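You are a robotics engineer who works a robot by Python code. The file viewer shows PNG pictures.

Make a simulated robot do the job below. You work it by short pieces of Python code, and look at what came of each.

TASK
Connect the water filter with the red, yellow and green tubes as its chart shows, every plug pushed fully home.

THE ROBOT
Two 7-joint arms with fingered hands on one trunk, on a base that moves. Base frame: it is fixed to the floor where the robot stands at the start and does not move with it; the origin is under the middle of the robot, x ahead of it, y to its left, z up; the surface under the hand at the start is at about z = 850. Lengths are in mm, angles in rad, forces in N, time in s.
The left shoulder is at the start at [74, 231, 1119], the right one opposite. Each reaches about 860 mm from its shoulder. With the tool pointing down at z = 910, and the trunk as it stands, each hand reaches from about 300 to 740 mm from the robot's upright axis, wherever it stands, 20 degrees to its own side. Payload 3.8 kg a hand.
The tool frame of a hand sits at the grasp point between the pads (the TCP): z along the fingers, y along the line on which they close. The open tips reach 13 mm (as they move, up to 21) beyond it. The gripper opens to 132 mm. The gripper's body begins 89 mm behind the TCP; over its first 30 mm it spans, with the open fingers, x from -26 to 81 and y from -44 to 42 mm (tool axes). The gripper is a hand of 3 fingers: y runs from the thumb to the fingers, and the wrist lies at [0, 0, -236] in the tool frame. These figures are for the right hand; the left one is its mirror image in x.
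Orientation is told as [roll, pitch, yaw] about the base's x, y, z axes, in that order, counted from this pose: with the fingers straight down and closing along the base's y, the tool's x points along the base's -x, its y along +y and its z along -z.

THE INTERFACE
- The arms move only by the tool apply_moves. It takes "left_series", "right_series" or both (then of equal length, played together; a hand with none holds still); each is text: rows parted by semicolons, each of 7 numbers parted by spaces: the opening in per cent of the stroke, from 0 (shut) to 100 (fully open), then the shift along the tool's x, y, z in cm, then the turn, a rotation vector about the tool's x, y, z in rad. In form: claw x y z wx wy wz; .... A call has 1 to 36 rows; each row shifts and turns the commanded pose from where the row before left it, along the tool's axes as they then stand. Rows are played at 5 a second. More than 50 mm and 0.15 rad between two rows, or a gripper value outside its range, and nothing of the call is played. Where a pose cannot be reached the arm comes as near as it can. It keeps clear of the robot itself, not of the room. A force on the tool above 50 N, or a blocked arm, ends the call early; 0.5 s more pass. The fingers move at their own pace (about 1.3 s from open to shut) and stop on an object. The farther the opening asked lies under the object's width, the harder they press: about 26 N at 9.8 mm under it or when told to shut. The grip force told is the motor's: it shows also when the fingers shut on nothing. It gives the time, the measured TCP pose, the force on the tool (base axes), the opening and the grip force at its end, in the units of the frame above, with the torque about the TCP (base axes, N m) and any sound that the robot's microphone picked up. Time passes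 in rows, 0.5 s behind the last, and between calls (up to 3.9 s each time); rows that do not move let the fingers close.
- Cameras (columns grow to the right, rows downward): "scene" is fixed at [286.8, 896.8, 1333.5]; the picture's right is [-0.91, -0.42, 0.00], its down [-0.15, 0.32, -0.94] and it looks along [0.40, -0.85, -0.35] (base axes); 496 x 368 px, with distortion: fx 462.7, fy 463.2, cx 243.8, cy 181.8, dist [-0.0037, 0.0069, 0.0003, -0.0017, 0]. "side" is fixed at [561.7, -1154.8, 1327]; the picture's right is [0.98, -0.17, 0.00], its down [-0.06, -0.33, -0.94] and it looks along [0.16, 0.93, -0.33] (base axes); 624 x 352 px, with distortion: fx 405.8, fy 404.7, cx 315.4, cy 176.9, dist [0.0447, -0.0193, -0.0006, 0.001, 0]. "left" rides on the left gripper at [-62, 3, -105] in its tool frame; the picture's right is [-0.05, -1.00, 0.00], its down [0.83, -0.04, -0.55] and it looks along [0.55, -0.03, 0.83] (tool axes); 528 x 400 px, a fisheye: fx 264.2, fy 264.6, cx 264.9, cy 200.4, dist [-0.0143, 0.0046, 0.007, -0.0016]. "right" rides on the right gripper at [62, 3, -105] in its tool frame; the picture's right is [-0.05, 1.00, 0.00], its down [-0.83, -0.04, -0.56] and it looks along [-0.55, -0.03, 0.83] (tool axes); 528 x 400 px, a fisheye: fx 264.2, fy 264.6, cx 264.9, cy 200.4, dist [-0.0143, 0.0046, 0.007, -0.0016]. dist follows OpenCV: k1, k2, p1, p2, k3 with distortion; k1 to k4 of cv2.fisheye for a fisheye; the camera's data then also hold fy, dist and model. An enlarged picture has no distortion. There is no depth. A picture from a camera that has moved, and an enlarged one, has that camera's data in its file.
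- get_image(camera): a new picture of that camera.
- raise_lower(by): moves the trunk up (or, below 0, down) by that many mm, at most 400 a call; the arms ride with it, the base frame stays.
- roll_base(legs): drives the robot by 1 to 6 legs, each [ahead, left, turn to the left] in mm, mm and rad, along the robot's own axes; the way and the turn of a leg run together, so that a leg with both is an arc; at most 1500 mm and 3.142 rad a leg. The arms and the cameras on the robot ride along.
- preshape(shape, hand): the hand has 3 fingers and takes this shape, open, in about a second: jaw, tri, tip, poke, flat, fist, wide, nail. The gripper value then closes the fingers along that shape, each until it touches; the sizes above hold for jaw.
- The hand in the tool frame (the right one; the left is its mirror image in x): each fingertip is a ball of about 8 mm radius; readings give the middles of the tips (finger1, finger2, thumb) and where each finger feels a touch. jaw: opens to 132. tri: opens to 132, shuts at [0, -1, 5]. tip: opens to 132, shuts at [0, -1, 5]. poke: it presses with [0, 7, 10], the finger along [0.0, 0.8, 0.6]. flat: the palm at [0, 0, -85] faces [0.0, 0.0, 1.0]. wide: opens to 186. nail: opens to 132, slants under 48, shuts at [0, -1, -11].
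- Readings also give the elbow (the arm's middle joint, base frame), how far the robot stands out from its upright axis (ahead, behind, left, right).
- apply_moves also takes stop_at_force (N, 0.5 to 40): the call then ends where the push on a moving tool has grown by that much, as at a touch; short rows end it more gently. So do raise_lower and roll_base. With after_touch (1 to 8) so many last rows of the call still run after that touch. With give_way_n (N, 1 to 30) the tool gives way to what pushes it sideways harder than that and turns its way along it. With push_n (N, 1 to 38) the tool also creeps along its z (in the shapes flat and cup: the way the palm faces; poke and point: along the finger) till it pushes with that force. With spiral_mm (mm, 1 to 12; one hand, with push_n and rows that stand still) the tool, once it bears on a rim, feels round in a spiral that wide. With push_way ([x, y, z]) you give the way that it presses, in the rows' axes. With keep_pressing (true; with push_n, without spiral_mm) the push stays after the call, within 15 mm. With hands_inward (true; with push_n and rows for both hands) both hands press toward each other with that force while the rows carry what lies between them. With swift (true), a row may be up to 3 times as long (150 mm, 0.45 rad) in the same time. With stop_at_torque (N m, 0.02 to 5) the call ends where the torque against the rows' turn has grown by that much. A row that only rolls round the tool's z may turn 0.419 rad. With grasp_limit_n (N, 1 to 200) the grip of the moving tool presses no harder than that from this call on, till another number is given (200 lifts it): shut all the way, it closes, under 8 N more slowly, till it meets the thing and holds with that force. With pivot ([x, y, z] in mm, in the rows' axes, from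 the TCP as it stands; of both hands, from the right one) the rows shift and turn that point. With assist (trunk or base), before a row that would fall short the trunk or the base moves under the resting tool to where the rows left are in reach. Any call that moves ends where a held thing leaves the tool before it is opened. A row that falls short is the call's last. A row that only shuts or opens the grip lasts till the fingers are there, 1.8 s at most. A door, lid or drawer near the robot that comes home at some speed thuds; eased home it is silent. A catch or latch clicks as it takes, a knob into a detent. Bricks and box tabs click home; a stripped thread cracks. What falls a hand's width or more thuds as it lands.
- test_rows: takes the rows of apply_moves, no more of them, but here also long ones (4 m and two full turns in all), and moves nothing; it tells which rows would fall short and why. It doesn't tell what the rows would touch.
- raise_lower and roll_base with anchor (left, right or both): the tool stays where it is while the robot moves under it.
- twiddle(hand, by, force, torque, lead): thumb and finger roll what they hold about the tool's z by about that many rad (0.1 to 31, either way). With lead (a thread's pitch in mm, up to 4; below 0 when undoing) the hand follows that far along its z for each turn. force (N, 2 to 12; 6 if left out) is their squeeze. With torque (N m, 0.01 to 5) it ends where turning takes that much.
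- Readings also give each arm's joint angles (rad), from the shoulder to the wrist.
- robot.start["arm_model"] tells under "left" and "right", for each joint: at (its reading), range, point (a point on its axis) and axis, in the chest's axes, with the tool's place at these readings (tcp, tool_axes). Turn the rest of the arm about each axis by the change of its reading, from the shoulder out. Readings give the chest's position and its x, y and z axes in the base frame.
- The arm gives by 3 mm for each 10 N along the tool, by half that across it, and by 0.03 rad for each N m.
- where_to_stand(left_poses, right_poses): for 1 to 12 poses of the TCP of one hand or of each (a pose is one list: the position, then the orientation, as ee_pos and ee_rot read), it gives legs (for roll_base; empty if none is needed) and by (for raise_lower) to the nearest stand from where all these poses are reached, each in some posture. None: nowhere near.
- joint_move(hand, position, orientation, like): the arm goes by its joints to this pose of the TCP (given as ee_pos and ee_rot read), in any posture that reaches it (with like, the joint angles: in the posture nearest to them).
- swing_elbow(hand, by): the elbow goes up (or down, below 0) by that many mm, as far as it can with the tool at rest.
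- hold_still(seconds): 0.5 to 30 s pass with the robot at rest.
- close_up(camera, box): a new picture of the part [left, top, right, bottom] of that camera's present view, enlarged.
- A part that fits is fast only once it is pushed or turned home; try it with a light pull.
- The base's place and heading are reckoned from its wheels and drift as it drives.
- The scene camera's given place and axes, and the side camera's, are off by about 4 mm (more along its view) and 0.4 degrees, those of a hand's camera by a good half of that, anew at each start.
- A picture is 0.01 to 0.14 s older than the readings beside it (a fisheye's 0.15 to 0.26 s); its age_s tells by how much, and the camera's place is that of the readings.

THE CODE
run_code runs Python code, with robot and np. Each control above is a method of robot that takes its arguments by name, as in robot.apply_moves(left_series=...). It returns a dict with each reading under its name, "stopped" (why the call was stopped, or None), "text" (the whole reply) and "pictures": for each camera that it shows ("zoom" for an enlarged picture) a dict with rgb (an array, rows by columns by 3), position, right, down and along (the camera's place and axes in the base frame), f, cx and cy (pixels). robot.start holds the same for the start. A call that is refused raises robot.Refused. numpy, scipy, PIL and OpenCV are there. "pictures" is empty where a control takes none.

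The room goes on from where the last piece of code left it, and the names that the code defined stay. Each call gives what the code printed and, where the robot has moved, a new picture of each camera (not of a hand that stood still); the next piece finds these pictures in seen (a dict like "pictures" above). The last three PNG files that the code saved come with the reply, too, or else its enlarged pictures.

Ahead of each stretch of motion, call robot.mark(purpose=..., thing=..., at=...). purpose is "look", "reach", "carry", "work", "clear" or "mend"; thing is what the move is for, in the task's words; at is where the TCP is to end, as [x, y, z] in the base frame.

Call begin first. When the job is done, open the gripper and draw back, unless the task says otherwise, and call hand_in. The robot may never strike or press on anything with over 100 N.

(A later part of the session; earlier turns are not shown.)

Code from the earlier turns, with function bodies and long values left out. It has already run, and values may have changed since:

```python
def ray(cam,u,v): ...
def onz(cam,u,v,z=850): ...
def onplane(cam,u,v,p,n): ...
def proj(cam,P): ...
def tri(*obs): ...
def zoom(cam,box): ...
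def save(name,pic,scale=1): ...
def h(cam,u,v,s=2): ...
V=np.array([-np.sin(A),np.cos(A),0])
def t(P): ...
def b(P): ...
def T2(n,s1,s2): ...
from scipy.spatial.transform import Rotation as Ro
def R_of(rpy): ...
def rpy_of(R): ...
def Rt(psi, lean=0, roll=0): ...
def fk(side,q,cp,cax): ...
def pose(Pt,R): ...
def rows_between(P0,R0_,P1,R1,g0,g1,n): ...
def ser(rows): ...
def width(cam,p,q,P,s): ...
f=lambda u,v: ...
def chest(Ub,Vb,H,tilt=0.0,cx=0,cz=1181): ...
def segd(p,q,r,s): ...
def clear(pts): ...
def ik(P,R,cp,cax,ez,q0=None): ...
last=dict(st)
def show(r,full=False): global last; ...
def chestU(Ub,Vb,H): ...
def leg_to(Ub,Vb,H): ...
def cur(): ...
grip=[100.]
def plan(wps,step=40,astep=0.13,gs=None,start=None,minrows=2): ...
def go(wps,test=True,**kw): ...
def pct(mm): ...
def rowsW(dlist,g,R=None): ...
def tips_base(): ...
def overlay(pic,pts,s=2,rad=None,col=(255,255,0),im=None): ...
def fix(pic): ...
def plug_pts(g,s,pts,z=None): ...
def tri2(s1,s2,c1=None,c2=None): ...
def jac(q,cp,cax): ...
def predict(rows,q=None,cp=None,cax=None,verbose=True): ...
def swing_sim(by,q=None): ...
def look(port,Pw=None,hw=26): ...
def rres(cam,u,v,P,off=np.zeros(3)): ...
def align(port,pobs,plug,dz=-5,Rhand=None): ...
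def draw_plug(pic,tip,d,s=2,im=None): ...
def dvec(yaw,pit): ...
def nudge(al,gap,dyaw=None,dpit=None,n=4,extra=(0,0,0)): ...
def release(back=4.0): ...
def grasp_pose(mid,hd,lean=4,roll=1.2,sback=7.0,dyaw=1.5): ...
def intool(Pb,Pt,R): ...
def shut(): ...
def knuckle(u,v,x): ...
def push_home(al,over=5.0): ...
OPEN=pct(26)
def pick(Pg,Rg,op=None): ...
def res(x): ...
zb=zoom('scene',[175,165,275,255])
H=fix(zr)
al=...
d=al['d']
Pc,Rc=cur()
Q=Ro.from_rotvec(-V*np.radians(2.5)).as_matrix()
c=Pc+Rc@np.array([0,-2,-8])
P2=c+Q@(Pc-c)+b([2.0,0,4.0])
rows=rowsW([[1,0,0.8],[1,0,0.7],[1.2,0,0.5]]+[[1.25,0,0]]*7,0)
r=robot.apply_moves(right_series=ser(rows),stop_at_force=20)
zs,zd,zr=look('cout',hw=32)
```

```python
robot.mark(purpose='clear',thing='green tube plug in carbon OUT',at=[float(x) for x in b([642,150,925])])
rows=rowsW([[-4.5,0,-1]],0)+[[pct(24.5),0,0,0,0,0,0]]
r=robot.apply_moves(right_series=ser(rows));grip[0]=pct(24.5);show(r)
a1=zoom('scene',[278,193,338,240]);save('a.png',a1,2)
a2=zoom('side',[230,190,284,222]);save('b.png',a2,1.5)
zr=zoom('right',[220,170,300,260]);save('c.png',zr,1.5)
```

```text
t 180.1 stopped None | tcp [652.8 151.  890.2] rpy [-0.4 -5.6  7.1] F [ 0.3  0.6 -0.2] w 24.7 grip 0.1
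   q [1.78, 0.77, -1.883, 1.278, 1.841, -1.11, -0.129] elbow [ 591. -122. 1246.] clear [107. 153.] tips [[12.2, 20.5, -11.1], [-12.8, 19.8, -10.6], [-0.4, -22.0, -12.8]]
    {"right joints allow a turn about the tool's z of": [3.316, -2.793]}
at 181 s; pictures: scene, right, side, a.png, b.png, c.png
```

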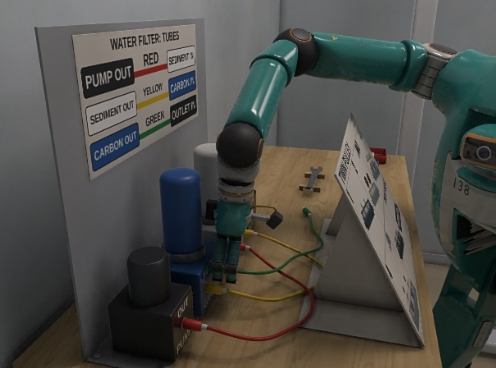

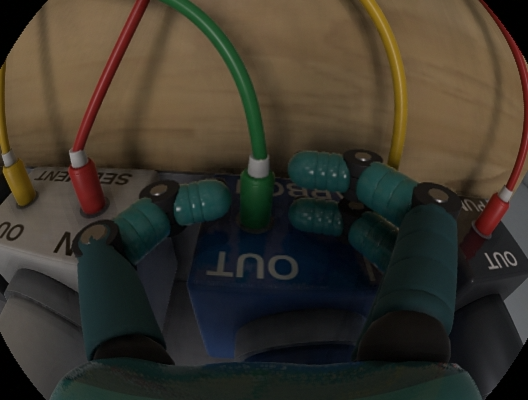

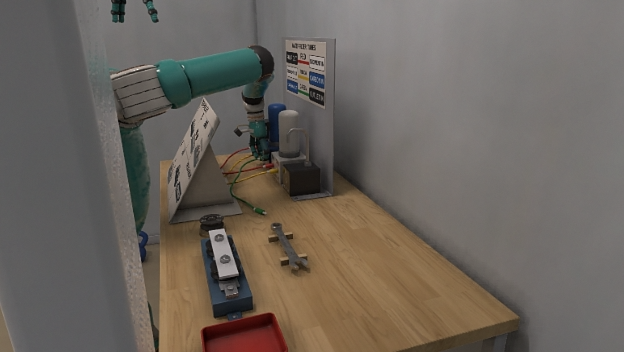

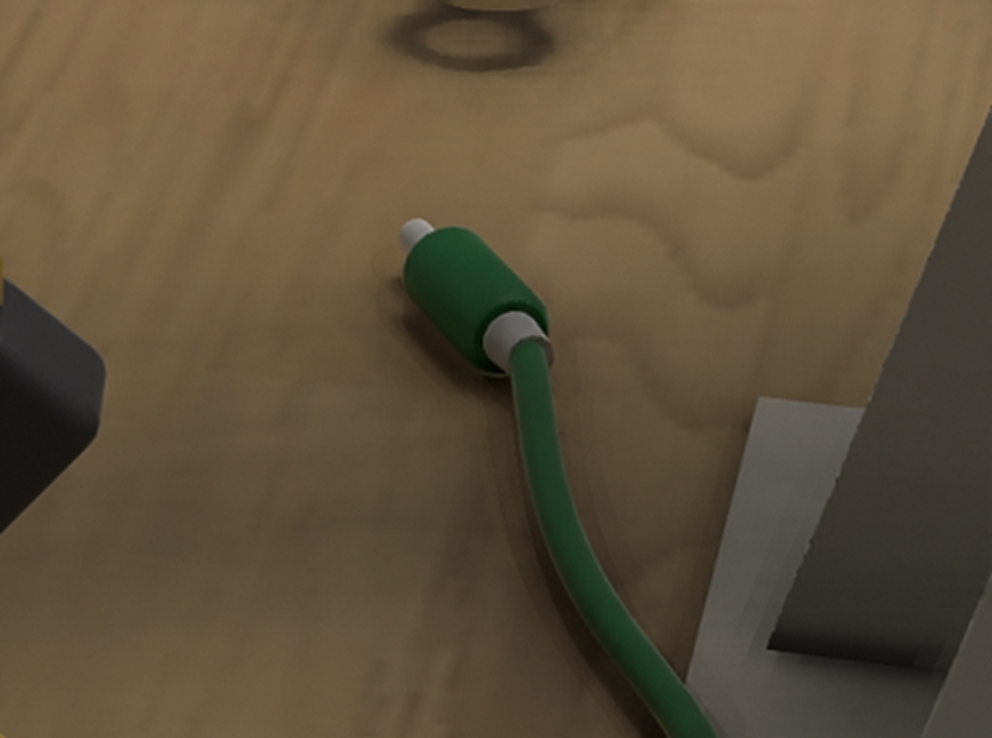

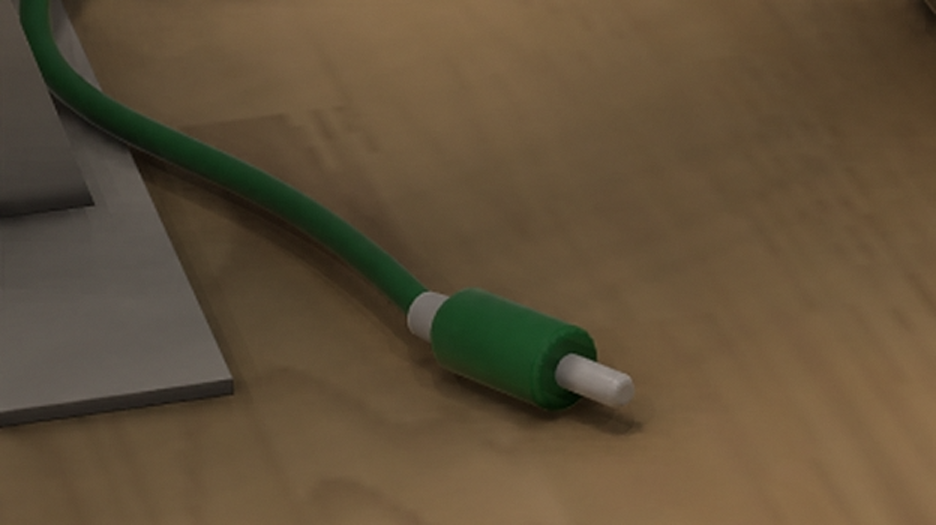

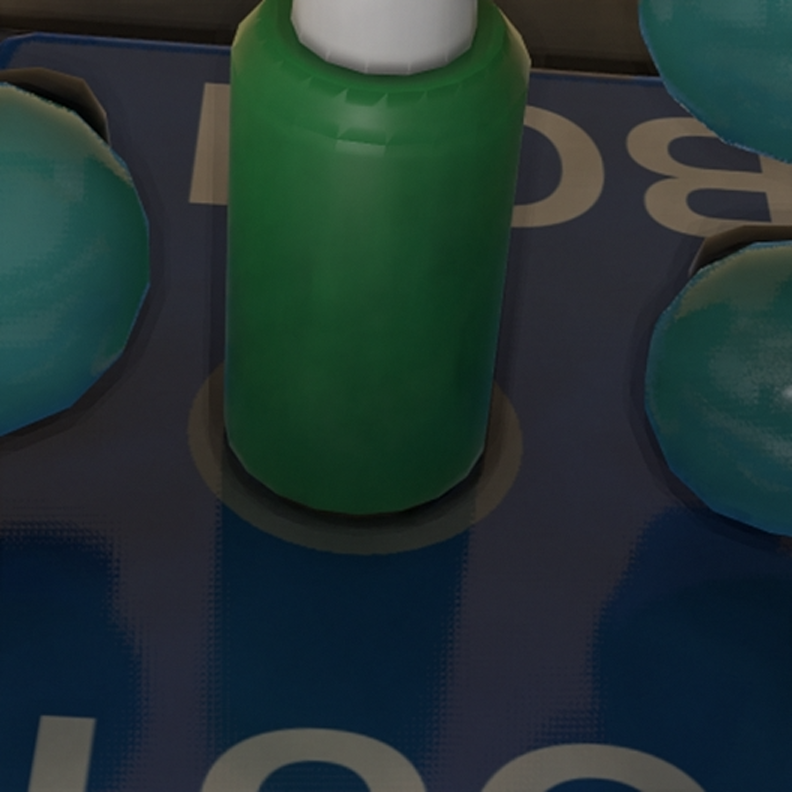

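```python
tt=[tri2(h(a1,*p,2)[1:],h(a2,*q,1.5)[1:],a1,a2) for p,q in [((414,234),(623,390)),((444,266),(566,368)),((511,337),(458,329)),((530,357),(420,314))]]
for x in tt: print(x)
d=tt[0][0]-tt[3][0];hd=np.degrees(np.arctan2(d[1],d[0]));print('heading',hd)
mid=(tt[1][0]+tt[2][0])/2+[-1,-7.5,-4.5]
Pg,Rg=grasp_pose(mid,hd,lean=5);print(Pg)
wps=[([641,149,926],Rt(5,5),pct(24.5)),([615,60,952],Rt(-15,5),OPEN),([585,-110,945],Rt(hd+10,5),OPEN),([Pg[0],Pg[1],882],Rg,OPEN)]
rows,tr=plan(wps,step=35,astep=0.14);print(len(rows));predict(rows)
print(robot.test_rows(right_series=ser(rows))['text'])
```

```text
(array([ 573.1, -236. ,  862.1]), [0.57, 0.57])
(array([ 566.3, -224.3,  862.3]), [0.82, 0.82])
(array([ 552.6, -201.4,  861.7]), [0.68, 0.68])
(array([ 548.2, -193.5,  862.1]), [1.17, 1.17])
heading -59.668000011694375
[ 556.5 -214.5  847.7]
15
3 [622.  84. 950.] elbow [ 599. -186. 1306.] [137. 146.] 1.94 1.00 -1.93 1.66 1.84 -1.14 0.31
7 [598. -46. 949.] elbow [ 600. -298. 1326.] [161. 128.] 2.04 1.34 -2.07 2.09 1.72 -1.12 0.84
11 [ 574. -164.  924.] elbow [ 573. -411. 1304.] [179.  97.] 2.04 1.70 -2.22 2.38 1.50 -1.14 1.12
14 [ 558. -216.  882.] elbow [ 556. -448. 1285.] [182.  72.] 1.93 1.83 -2.32 2.46 1.28 -1.07 1.21
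every row is in reach
right fingertips at the last pose, as now bent (base frame): [[593.0, -94.0, 893.0], [608.0, -111.0, 895.0], [570.0, -130.0, 894.0]]
at 181 s; pictures: scene, side
```

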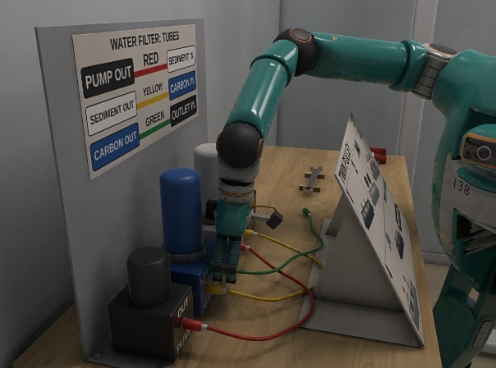

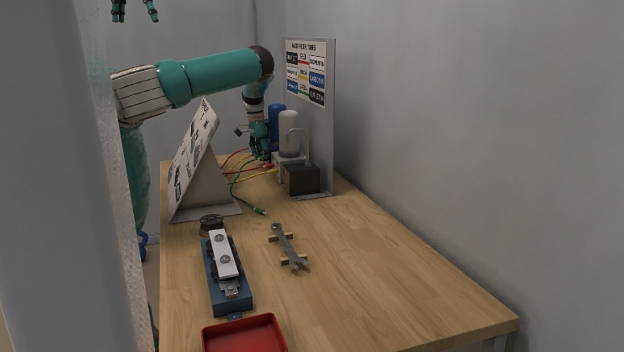

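```python
Pg,Rg=grasp_pose(mid,hd,lean=5,roll=0)
wps[-1]=([Pg[0]+1,Pg[1],882],Rg,OPEN)
rows,tr=plan(wps,step=32,astep=0.14)
robot.mark(purpose='reach',thing='green tube, second plug',at=[float(x) for x in b(Pg)])
r=robot.apply_moves(right_series=ser(rows+[[OPEN,0,0,0,0,0,0]]));grip[0]=OPEN;show(r)
g6=zoom('right',[180,90,340,250]);save('a.png',g6,2)
s3=zoom('side',[170,60,330,230]);save('c.png',s3,1.5)
```

```text
t 184.1 stopped None | tcp [ 557.  -216.7  882.8] rpy [  0.1  -5.2 -58.1] F [ 0.  -0.4  0.1] w 25.5 grip 0.1
   q [1.892, 1.833, -2.264, 2.459, 1.309, -1.089, 1.192] elbow [ 555. -448. 1284.] clear [181.  73.] tips [[12.4, 20.3, -10.5], [-12.8, 19.8, -10.6], [-0.4, -22.0, -12.8]]
    {"right joints allow a turn about the tool's z of": [1.745, -4.189]}
at 184 s; pictures: scene, right, side, a.png, c.png
```

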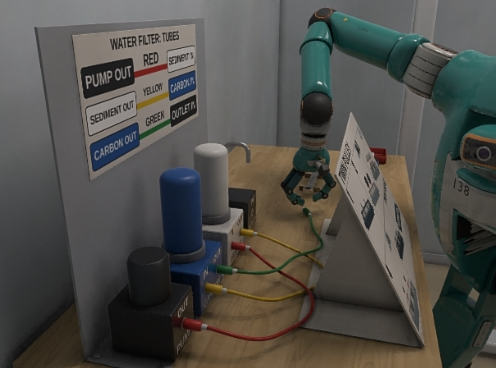

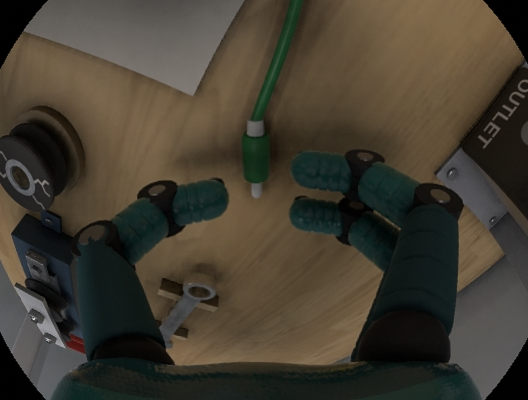

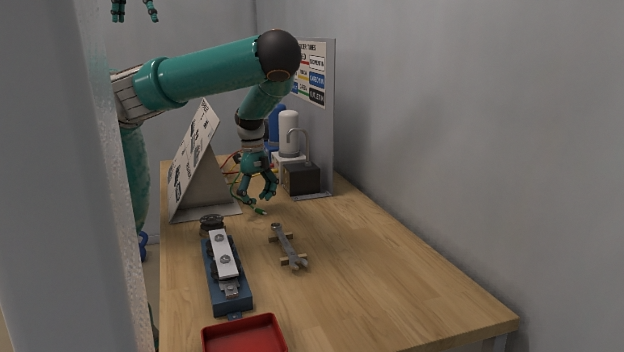

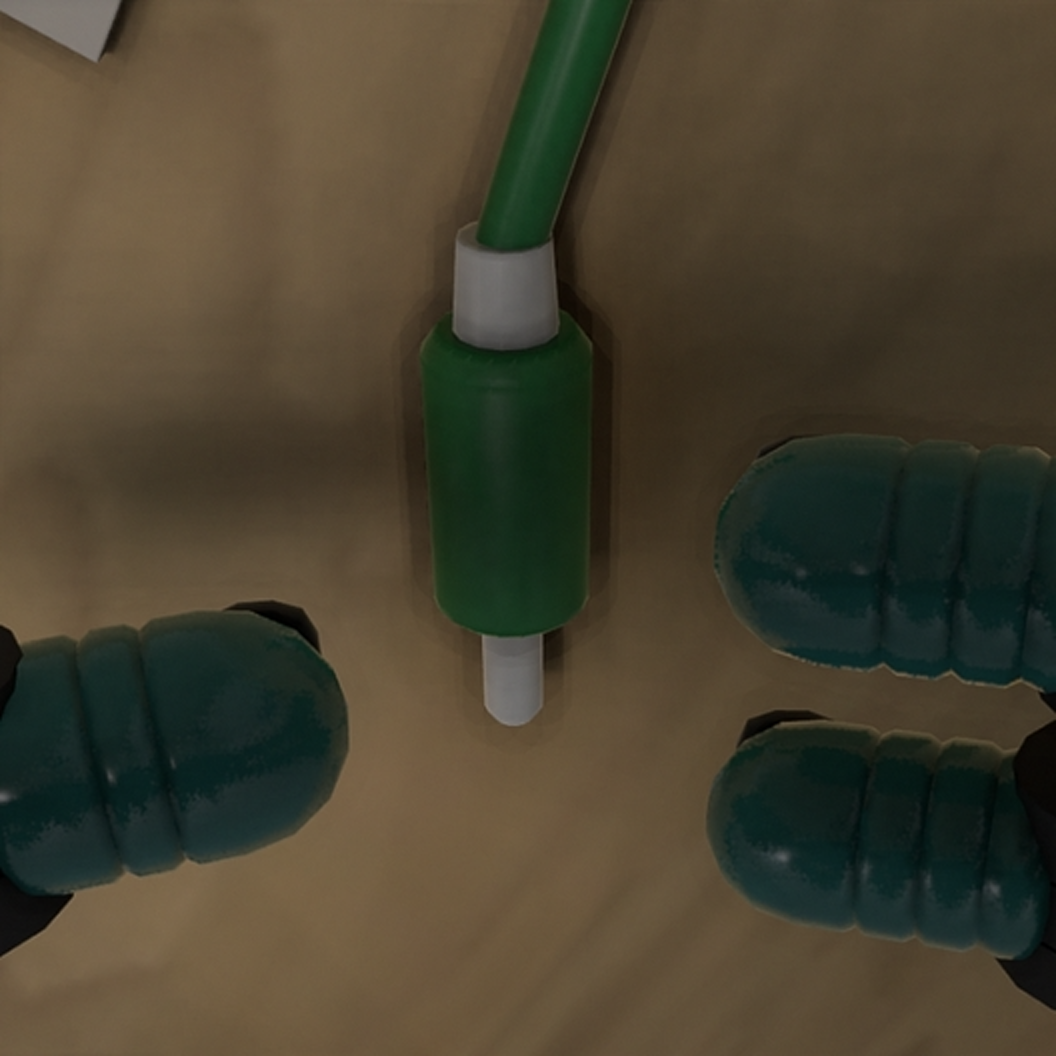

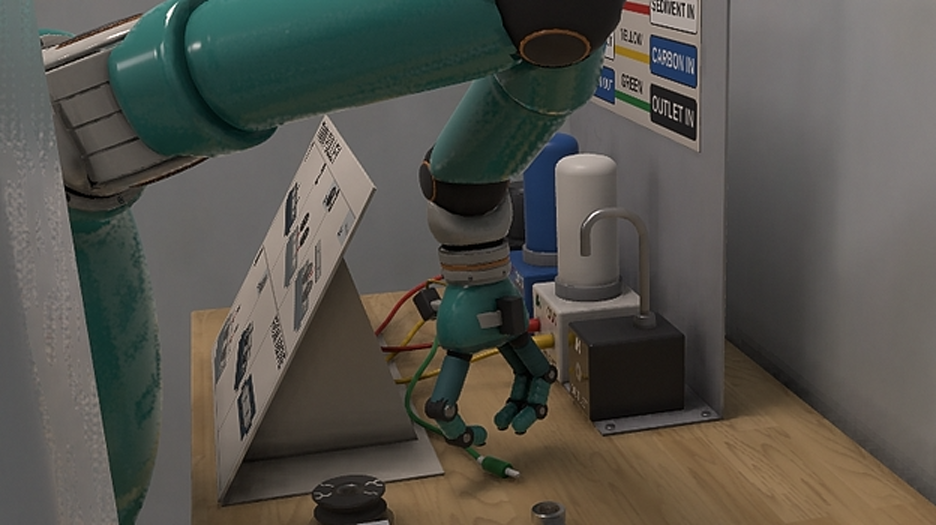

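```python
P=plug_pts(g6,2,[(514,702),(512,597),(507,352),(505,236)])
hd=np.degrees(np.arctan2(*(P[0]-P[3])[1::-1]))
Pg,Rg=grasp_pose((P[1]+P[2])/2,hd,lean=5.5,roll=0.6,sback=7.0);print(Pg)
r=pick(Pg,Rg)
if r['stopped'] and abs(last['right_ee_pos'][2]-848)<2.8: g8=shut()
else: save('a.png',zoom('right',[140,110,380,290]),2)
```

```text
[array([ 568.5, -241.5]), array([ 562.5, -230.5]), array([ 550.4, -208.6]), array([ 545.6, -199.8])] heading -61.1
[ 554.6 -213.8  847.7]
t 185.6 stopped None | tcp [ 556.1 -212.5  853.1] rpy [  0.7  -5.3 -59.8] F [ 0.6  0.3 -0.7] w 25.5 grip 0.1
   q [1.759, 1.765, -2.213, 2.449, 1.203, -1.021, 1.318] elbow [ 573. -428. 1275.] clear [169.  75.] tips [[12.4, 20.3, -10.5], [-12.8, 19.8, -10.6], [-0.4, -22.0, -12.8]]
    {"right joints allow a turn about the tool's z of": [1.571, -4.363]}
t 187.3 stopped stopped in row 6 (right hand): the force on the tool changed by as much as was asked; the commanded pose now lies on the row's line, as far along as the tool got | tcp [ 556.2 -211.7  847.9] rpy [  0.6  -5.3 -59.8] F [ 1.5 -0.4  2.1] w 25.3 grip 0.1
   q [1.742, 1.756, -2.215, 2.442, 1.189, -1.007, 1.325] elbow [ 574. -427. 1272.] clear [169.  76.] tips [[12.4, 20.3, -10.5], [-12.8, 19.8, -10.6], [-0.4, -22.0, -12.8]]
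    {'right_touch': [[15.7, 16.2, -2.7], None, None], "right joints allow a turn about the tool's z of": [1.571, -4.363], 'stopped in row 6 (right hand)': "the force on the tool changed by as much as was asked; the commanded pose now lies on the row's line, as far along as the tool got"}
t 189.3 stopped None | tcp [ 555.8 -214.6  845.5] rpy [  0.7  -5.3 -59.8] F [0.1 0.7 2.1] w 9.6 grip 4.8
   q [1.74, 1.756, -2.215, 2.44, 1.187, -1.005, 1.325] elbow [ 574. -427. 1272.] clear [168.  77.] tips [[12.0, 11.4, -11.8], [-12.0, 11.6, -10.7], [0.1, -15.9, -11.3]]
    {'left_mean force': [0.11, -0.06, 0.35], 'right_mean force': [-0.13, 1.35, 2.72], 'right_touch': [[11.6, 6.9, -6.8], [-11.8, 4.5, -11.3], [-1.0, -8.0, -11.6]], "right joints allow a turn about the tool's z of": [1.571, -4.363]}
at 189 s; pictures: scene, right, side, a.png
```

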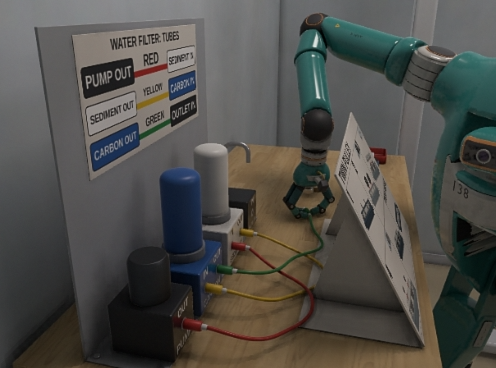

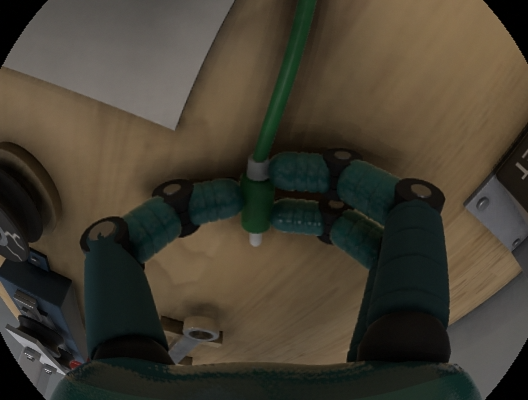

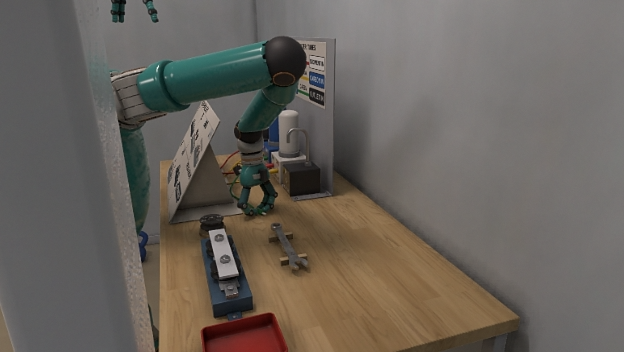

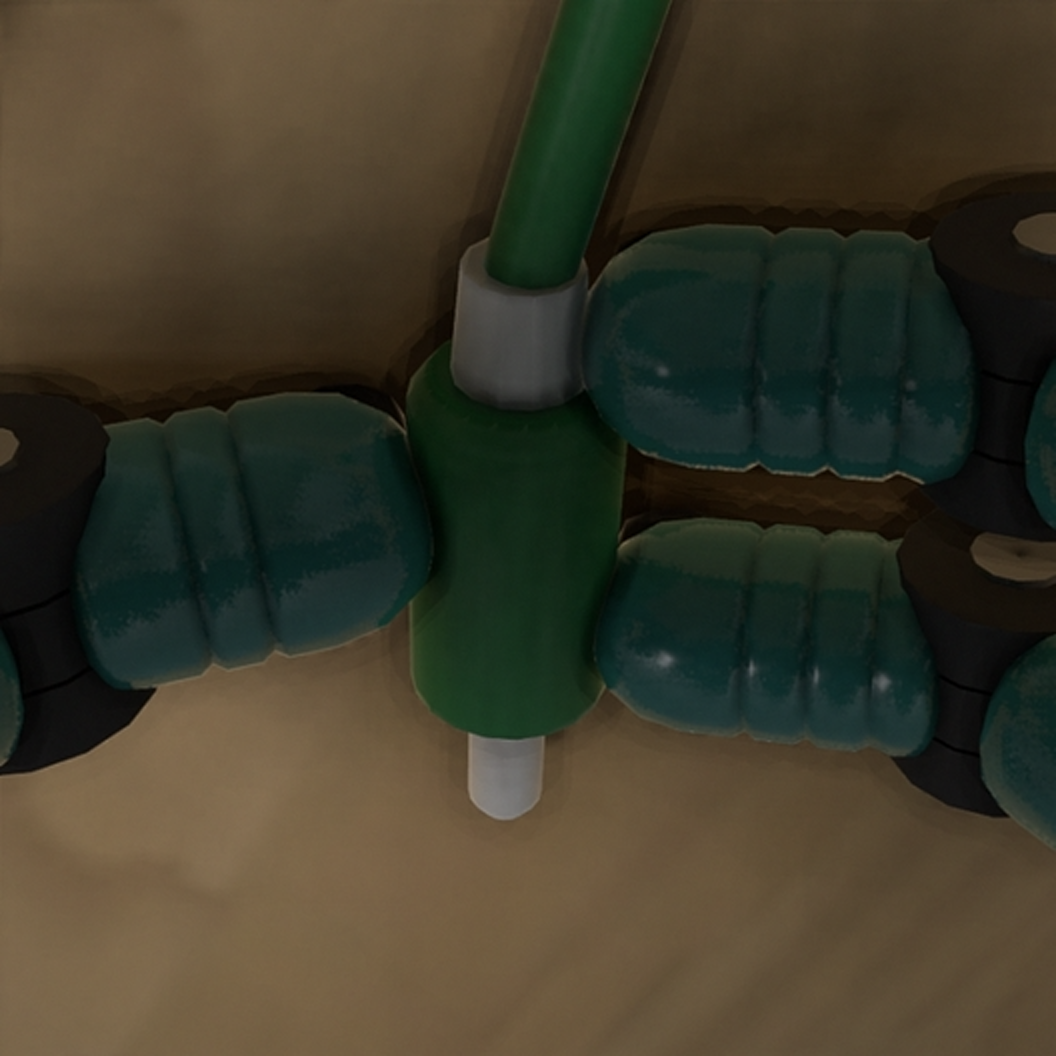

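```python
Pc,Rc=cur()
print(t(Pc), grip)
wps=[(t(Pc)+[4,4,20],Rc,0),([590,-150,886],Rt(-25,6,-4),0),([617,-101,885],Rt(5.5,7,-8),0)]
rows,tr=plan(wps,step=15,astep=0.13)
print(len(rows))
predict(rows)
```

```text
[ 555.8 -214.6  845.5] [0]
13
3 [ 569. -194.  879.] elbow [ 575. -421. 1280.] [170.  84.] 1.84 1.75 -2.16 2.41 1.34 -1.09 1.04
7 [ 594. -143.  888.] elbow [ 599. -364. 1288.] [158. 104.] 1.88 1.56 -2.12 2.27 1.46 -1.11 0.60
11 [ 615. -104.  887.] elbow [ 611. -318. 1290.] [147. 113.] 1.89 1.42 -2.10 2.16 1.48 -1.12 0.21
12 [ 617. -101.  887.] elbow [ 611. -315. 1290.] [146. 113.] 1.89 1.40 -2.10 2.15 1.48 -1.12 0.18
at 189 s; pictures: none, as the robot has not moved
```

```python
robot.mark(purpose='carry',thing='green tube plug to outlet IN',at=[float(x) for x in b([617,-101,885])])
print(robot.test_rows(right_series=ser(rows))['text'][:200])
r=robot.apply_moves(right_series=ser([[0]*7]*2+rows+[[0]*7]),grasp_limit_n=16); show(r)
zs,zd,zr=look('oin',hw=32)
```

```text
every row is in reach
right fingertips at the last pose, as now bent (base frame): [[609.0, 16.0, 893.0], [632.0, 22.0, 896.0], [627.0, -6.0, 899.0]]
t 192.7 stopped None | tcp [617.3 -99.9 884.5] rpy [-8.3 -6.8  6.5] F [ 0.2  0.4 -1.2] w 7.3 grip 10.9
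   q [1.833, 1.415, -2.028, 2.145, 1.47, -1.148, 0.173] elbow [ 615. -319. 1280.] clear [144. 114.] tips [[12.4, 11.5, -11.0], [-12.0, 11.6, -10.7], [-0.7, -14.5, -11.5]]
    {'right_touch': [[9.6, 5.8, -11.6], [-10.3, 5.1, -10.8], [-1.1, -8.1, -12.3]], "right joints allow a turn about the tool's z of": [2.793, -3.142]}
at 193 s; pictures: scene, right, side, a.png, b.png, c.png
```

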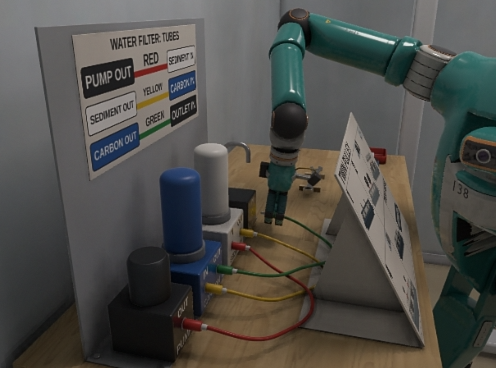

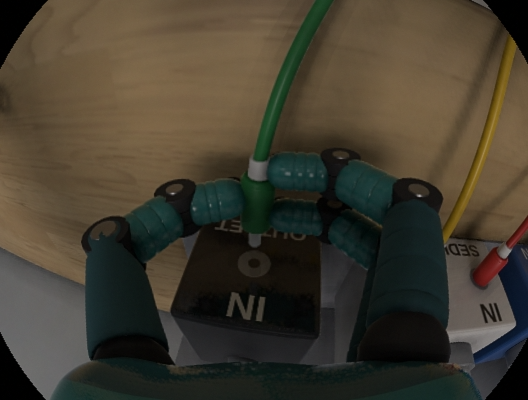

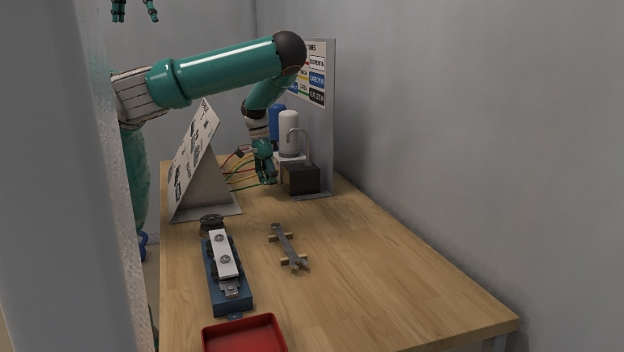

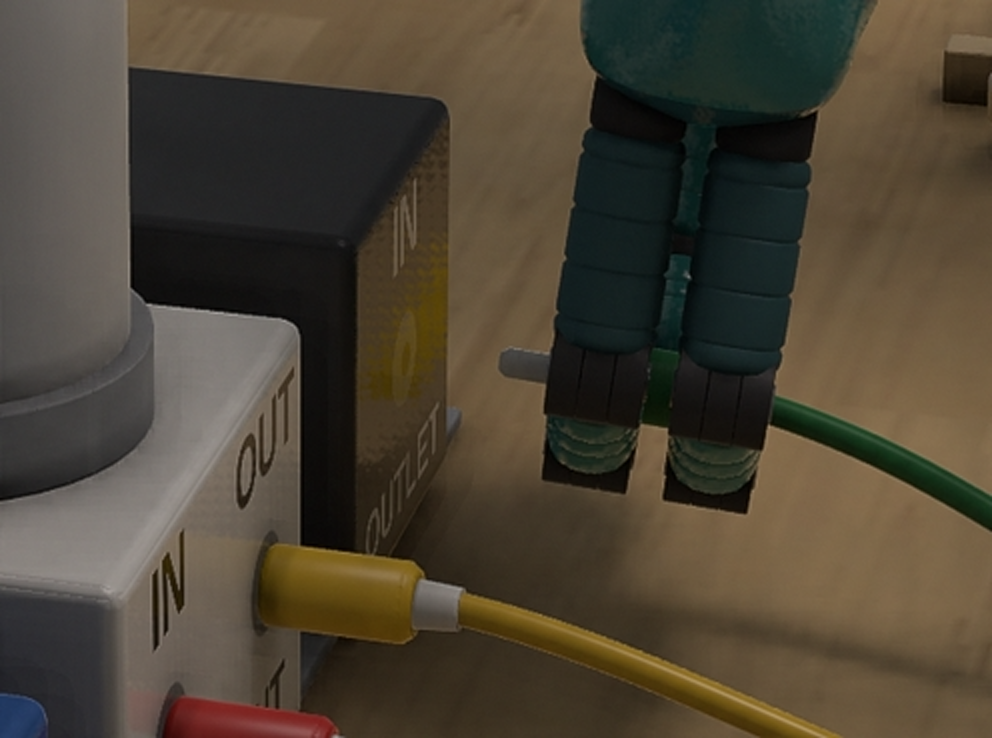

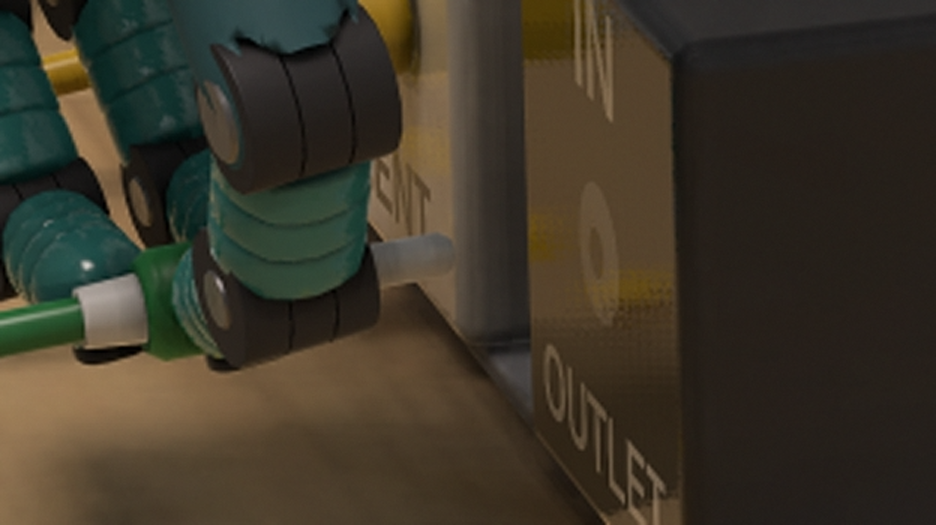

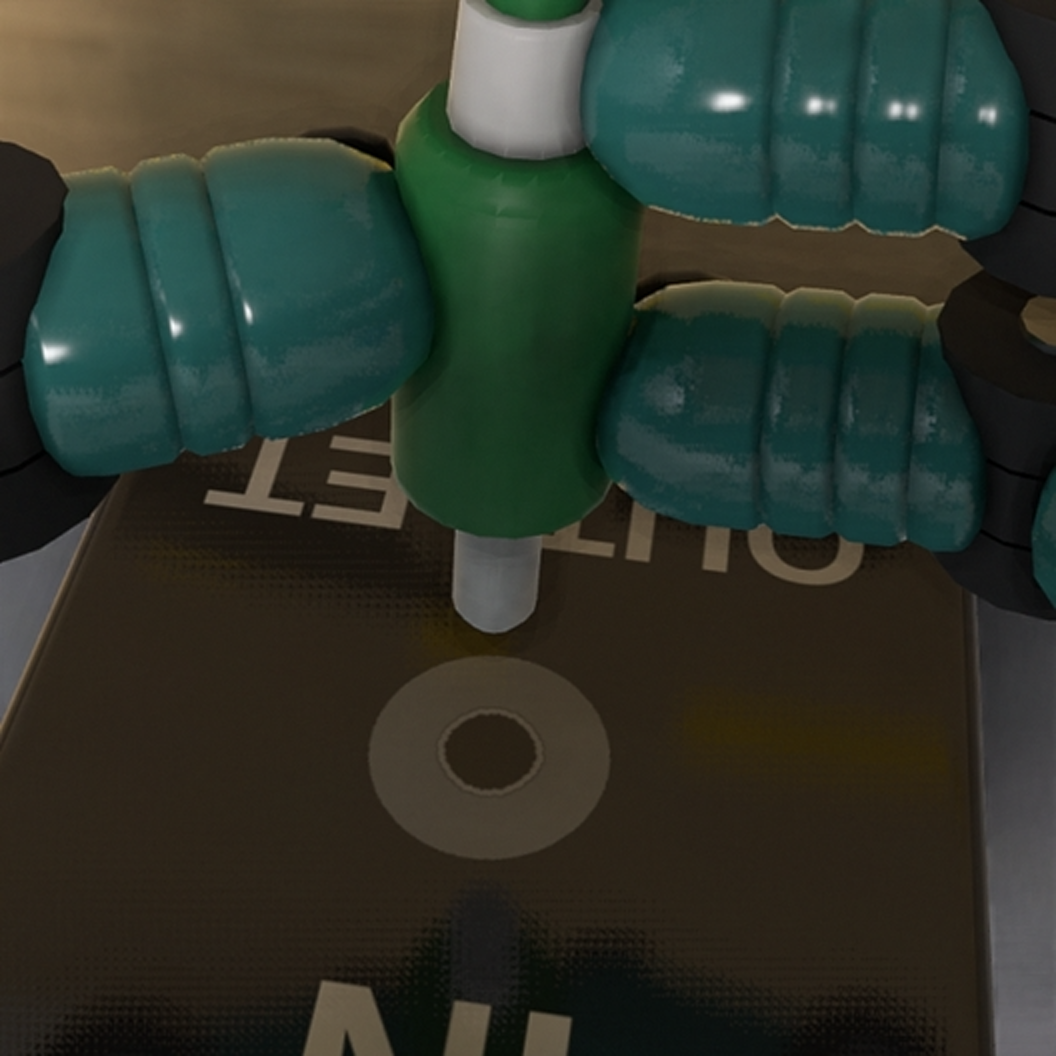

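```python
H=fix(zr)
al=align('oin',[h(H,491,753),h(zs,405,357),h(zd,599,253,1.5)],[(0,*h(H,495,605)),(14,*h(H,502,448)),(41,*h(H,520,110)),(0,*h(zs,500,363)),(0,*h(zd,453,253,1.5)),(41,*h(zd,138,308,1.5)),(50,*h(zd,80,319,1.5))])
print(al)
```

```text
tip-port [-20.1   0.5   1.7] yaw -0.5 pitch 3.7 offset [-3.  -5.5 -4.1] res [ 0.3  0.1  0.2  0.5  0.3 -0.6  0.   0.2 -0.2 -0.5 -0.1  0.2  1.   0.2
 -0.1 -0.1  1.2 -0.1 -0.1 -0.   0.  -0.  -0.1  0. ]
tip in tool [-30.   -4.8  -8.5] port (robot) [ 666.3 -100.7  895.4]
{'d': array([-20.1,   0.5,   1.7]), 'yaw': np.float64(-0.5222878537576263), 'pitch': np.float64(3.660590495106398), 'tip': array([ 646.2, -100.1,  897. ]), 'port': array([ 666.3, -100.7,  895.4])}
at 193 s; pictures: none, as the robot has not moved
```

```python
z1=zoom('scene',[215,110,335,240]);z2=zoom('side',[235,105,325,200])
save('a.png',z1,2);save('b.png',z2,2)
Pc,Rc=cur()
for nm,p in dict(spout_lo=[675.5,-95,1023],spout_hi=[675.5,-95,1060]).items():
    print(nm,np.array(proj(z1,b(p)))*2,np.array(proj(z2,b(p)))*2)
```

```text
spout_lo [352.9 286.2] [676.2 266.8]
spout_hi [353.3 193.2] [674.1 177.3]
at 193 s; pictures: a.png, b.png
```

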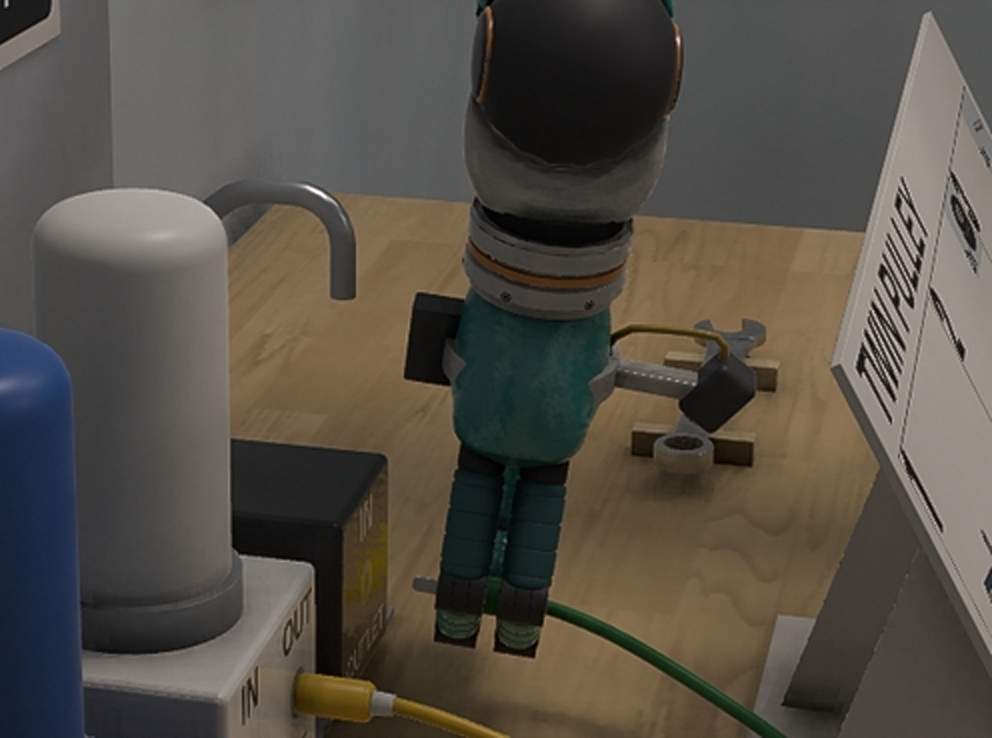

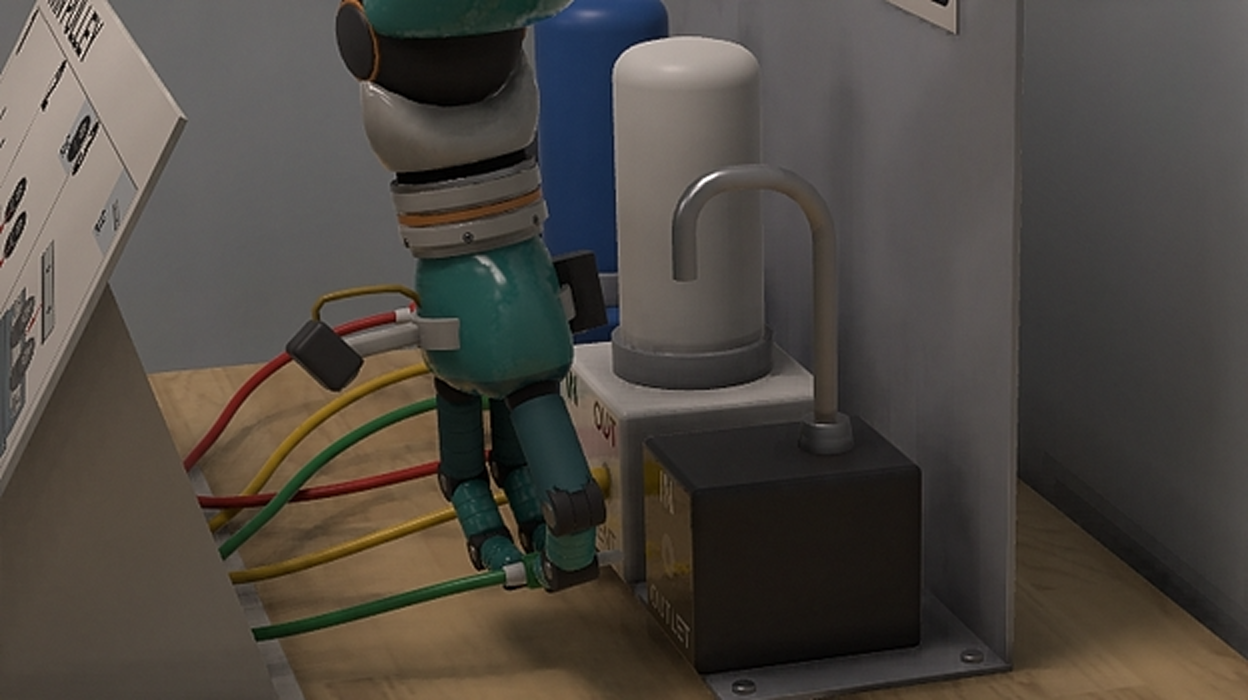

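```python
robot.mark(purpose='work',thing='green tube plug into outlet IN',at=[float(x) for x in b([651,-100.5,884])])
nudge(al,4,dpit=-2.5)
zs,zd,zr=look('oin',hw=26)
```

```text
t 194.0 stopped None | tcp [ 632.9 -100.9  886.3] rpy [-8.  -4.3  7.1] F [-0.1 -0.5 -0.3] w 7.3 grip 11.1
   q [1.82, 1.424, -2.016, 2.068, 1.543, -1.138, 0.051] elbow [ 614. -323. 1280.] clear [144. 139.] tips [[12.4, 11.5, -11.0], [-12.0, 11.6, -10.7], [-0.7, -14.5, -11.5]]
    {'right_touch': [[9.0, 5.9, -11.7], [-10.6, 4.8, -11.2], [-1.1, -8.2, -12.0]], "right joints allow a turn about the tool's z of": [2.967, -2.967]}
aimed [ 632.9 -100.7  884.1]
at 194 s; pictures: scene, right, side, a.png, b.png, c.png
```

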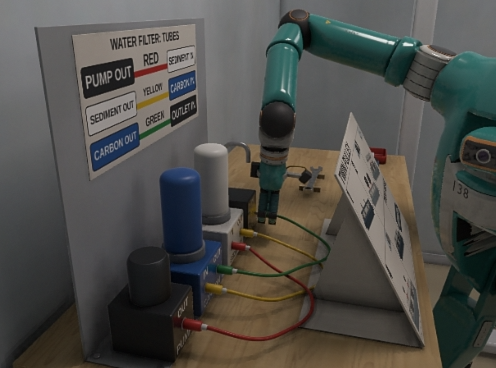

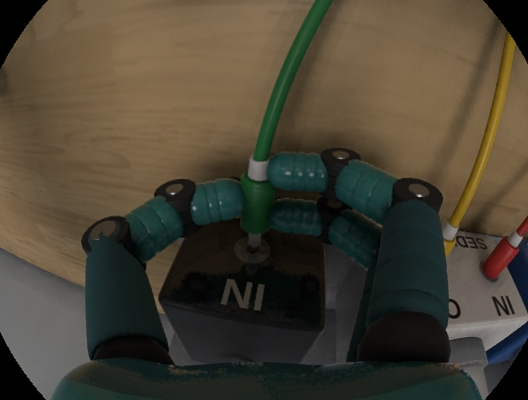

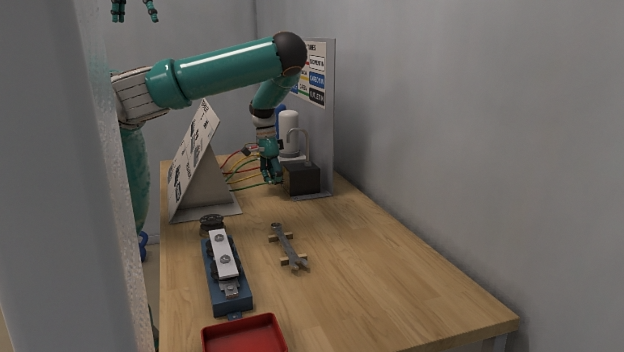

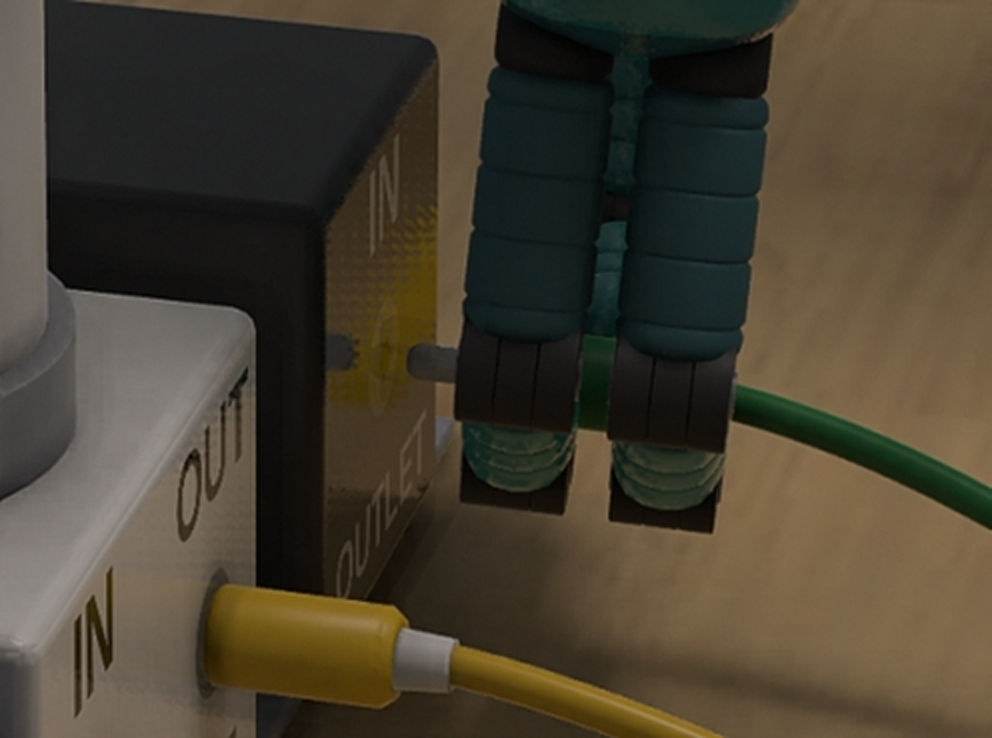

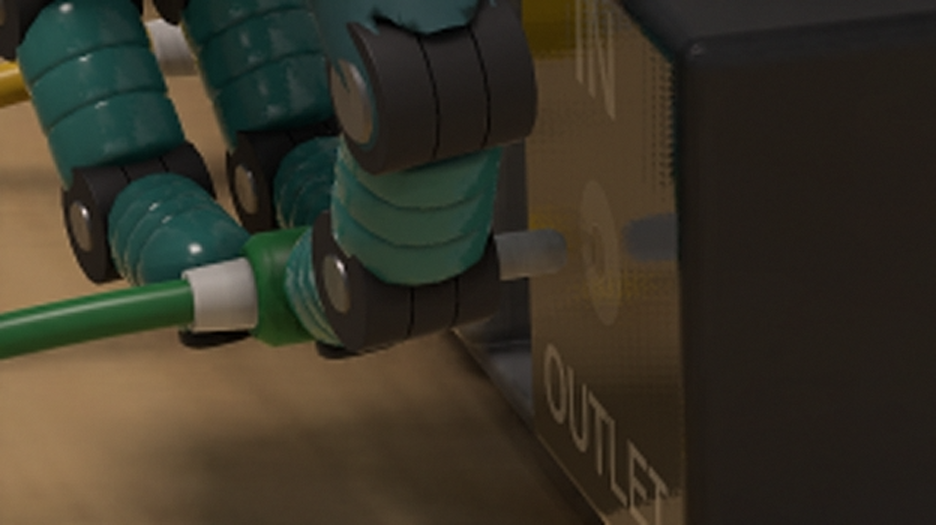

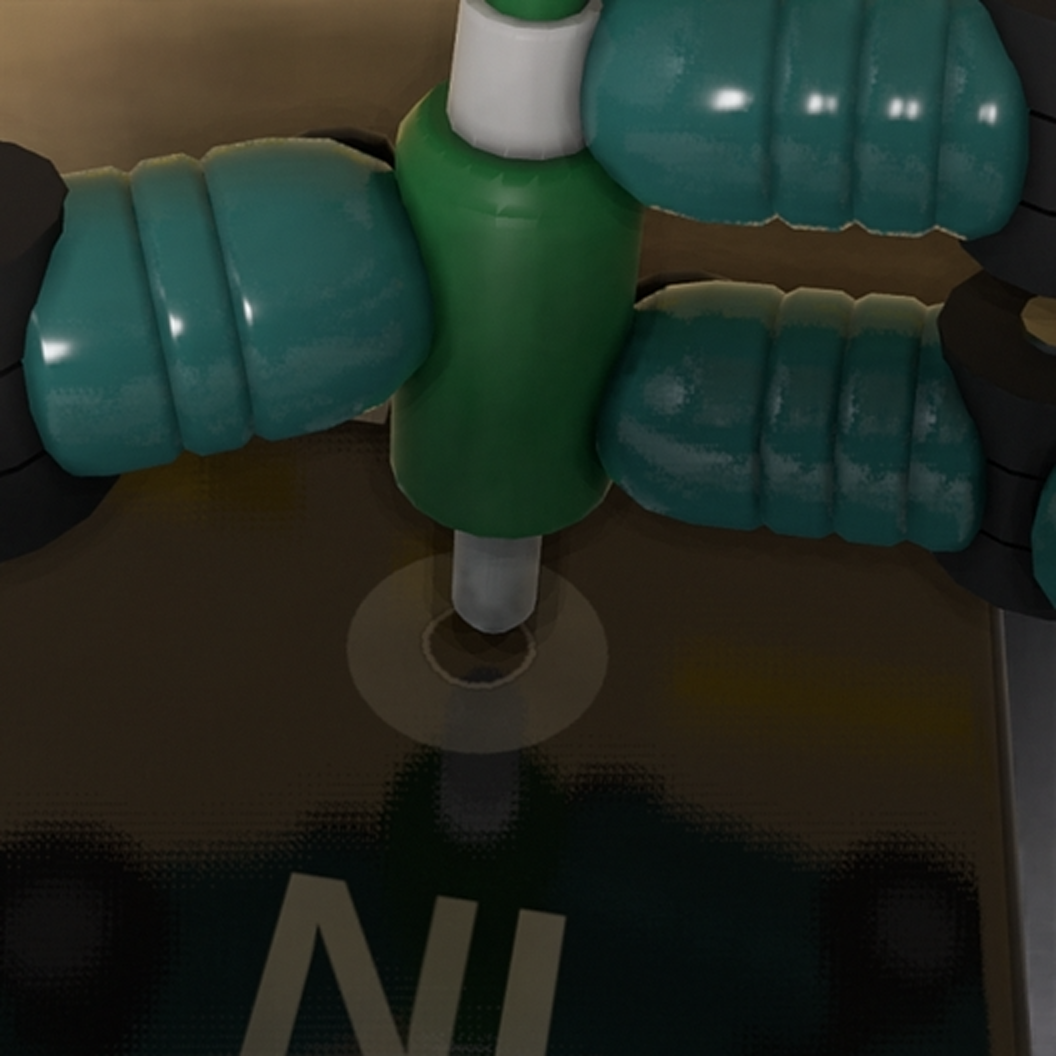

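```python
H=fix(zr)
al=align('oin',[h(H,479,647),h(zs,384,355),h(zd,600,253,1.5)],[(0,*h(H,495,605)),(14,*h(H,502,448)),(41,*h(H,520,110)),(0,*h(zs,408,360)),(0,*h(zd,567,250,1.5)),(41,*h(zd,248,292,1.5)),(50,*h(zd,188,302,1.5))])
print(al)
```

```text
tip-port [-4.9  1.1  0.2] yaw -0.4 pitch 1.4 offset [-2.  -5.4 -3. ] res [ 0.2  0.2  0.3  0.4  0.4 -0.6  0.1  0.1 -0.2 -0.5 -0.2  0.2  1.   0.4
 -0.3 -0.2  1.1  0.   0.  -0.1  0.1 -0.  -0.1  0.1]
tip in tool [-30.2  -3.3  -7.7] port (robot) [ 667.3 -100.5  896.4]
{'d': array([-4.9,  1.1,  0.2]), 'yaw': np.float64(-0.41270463515470385), 'pitch': np.float64(1.4444265448997344), 'tip': array([662.4, -99.5, 896.6]), 'port': array([ 667.3, -100.5,  896.4])}
at 194 s; pictures: none, as the robot has not moved
```

```python
al['d']=np.array([-4.9,0.9,0.0])
r=push_home(al)
zs,zd,zr=look('oin',hw=26)
```

```text
t 197.1 stopped None | tcp [ 652.2 -102.   885.5] rpy [-8.  -4.3  7.1] F [-9.1  0.2  0.4] w 7.0 grip 15.8
   q [1.805, 1.428, -2.009, 2.002, 1.567, -1.136, -0.024] elbow [ 616. -326. 1278.] clear [144. 158.] tips [[12.4, 11.5, -11.0], [-12.3, 9.7, -11.3], [-0.7, -14.5, -11.5]]
    {'right_touch': [[9.9, 6.1, -10.9], [-10.8, 5.0, -10.8], [-1.3, -8.1, -11.8]], "right joints allow a turn about the tool's z of": [2.967, -2.967], 'heard': 'snap'}
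at 197 s; pictures: scene, right, side, a.png, b.png, c.png
```

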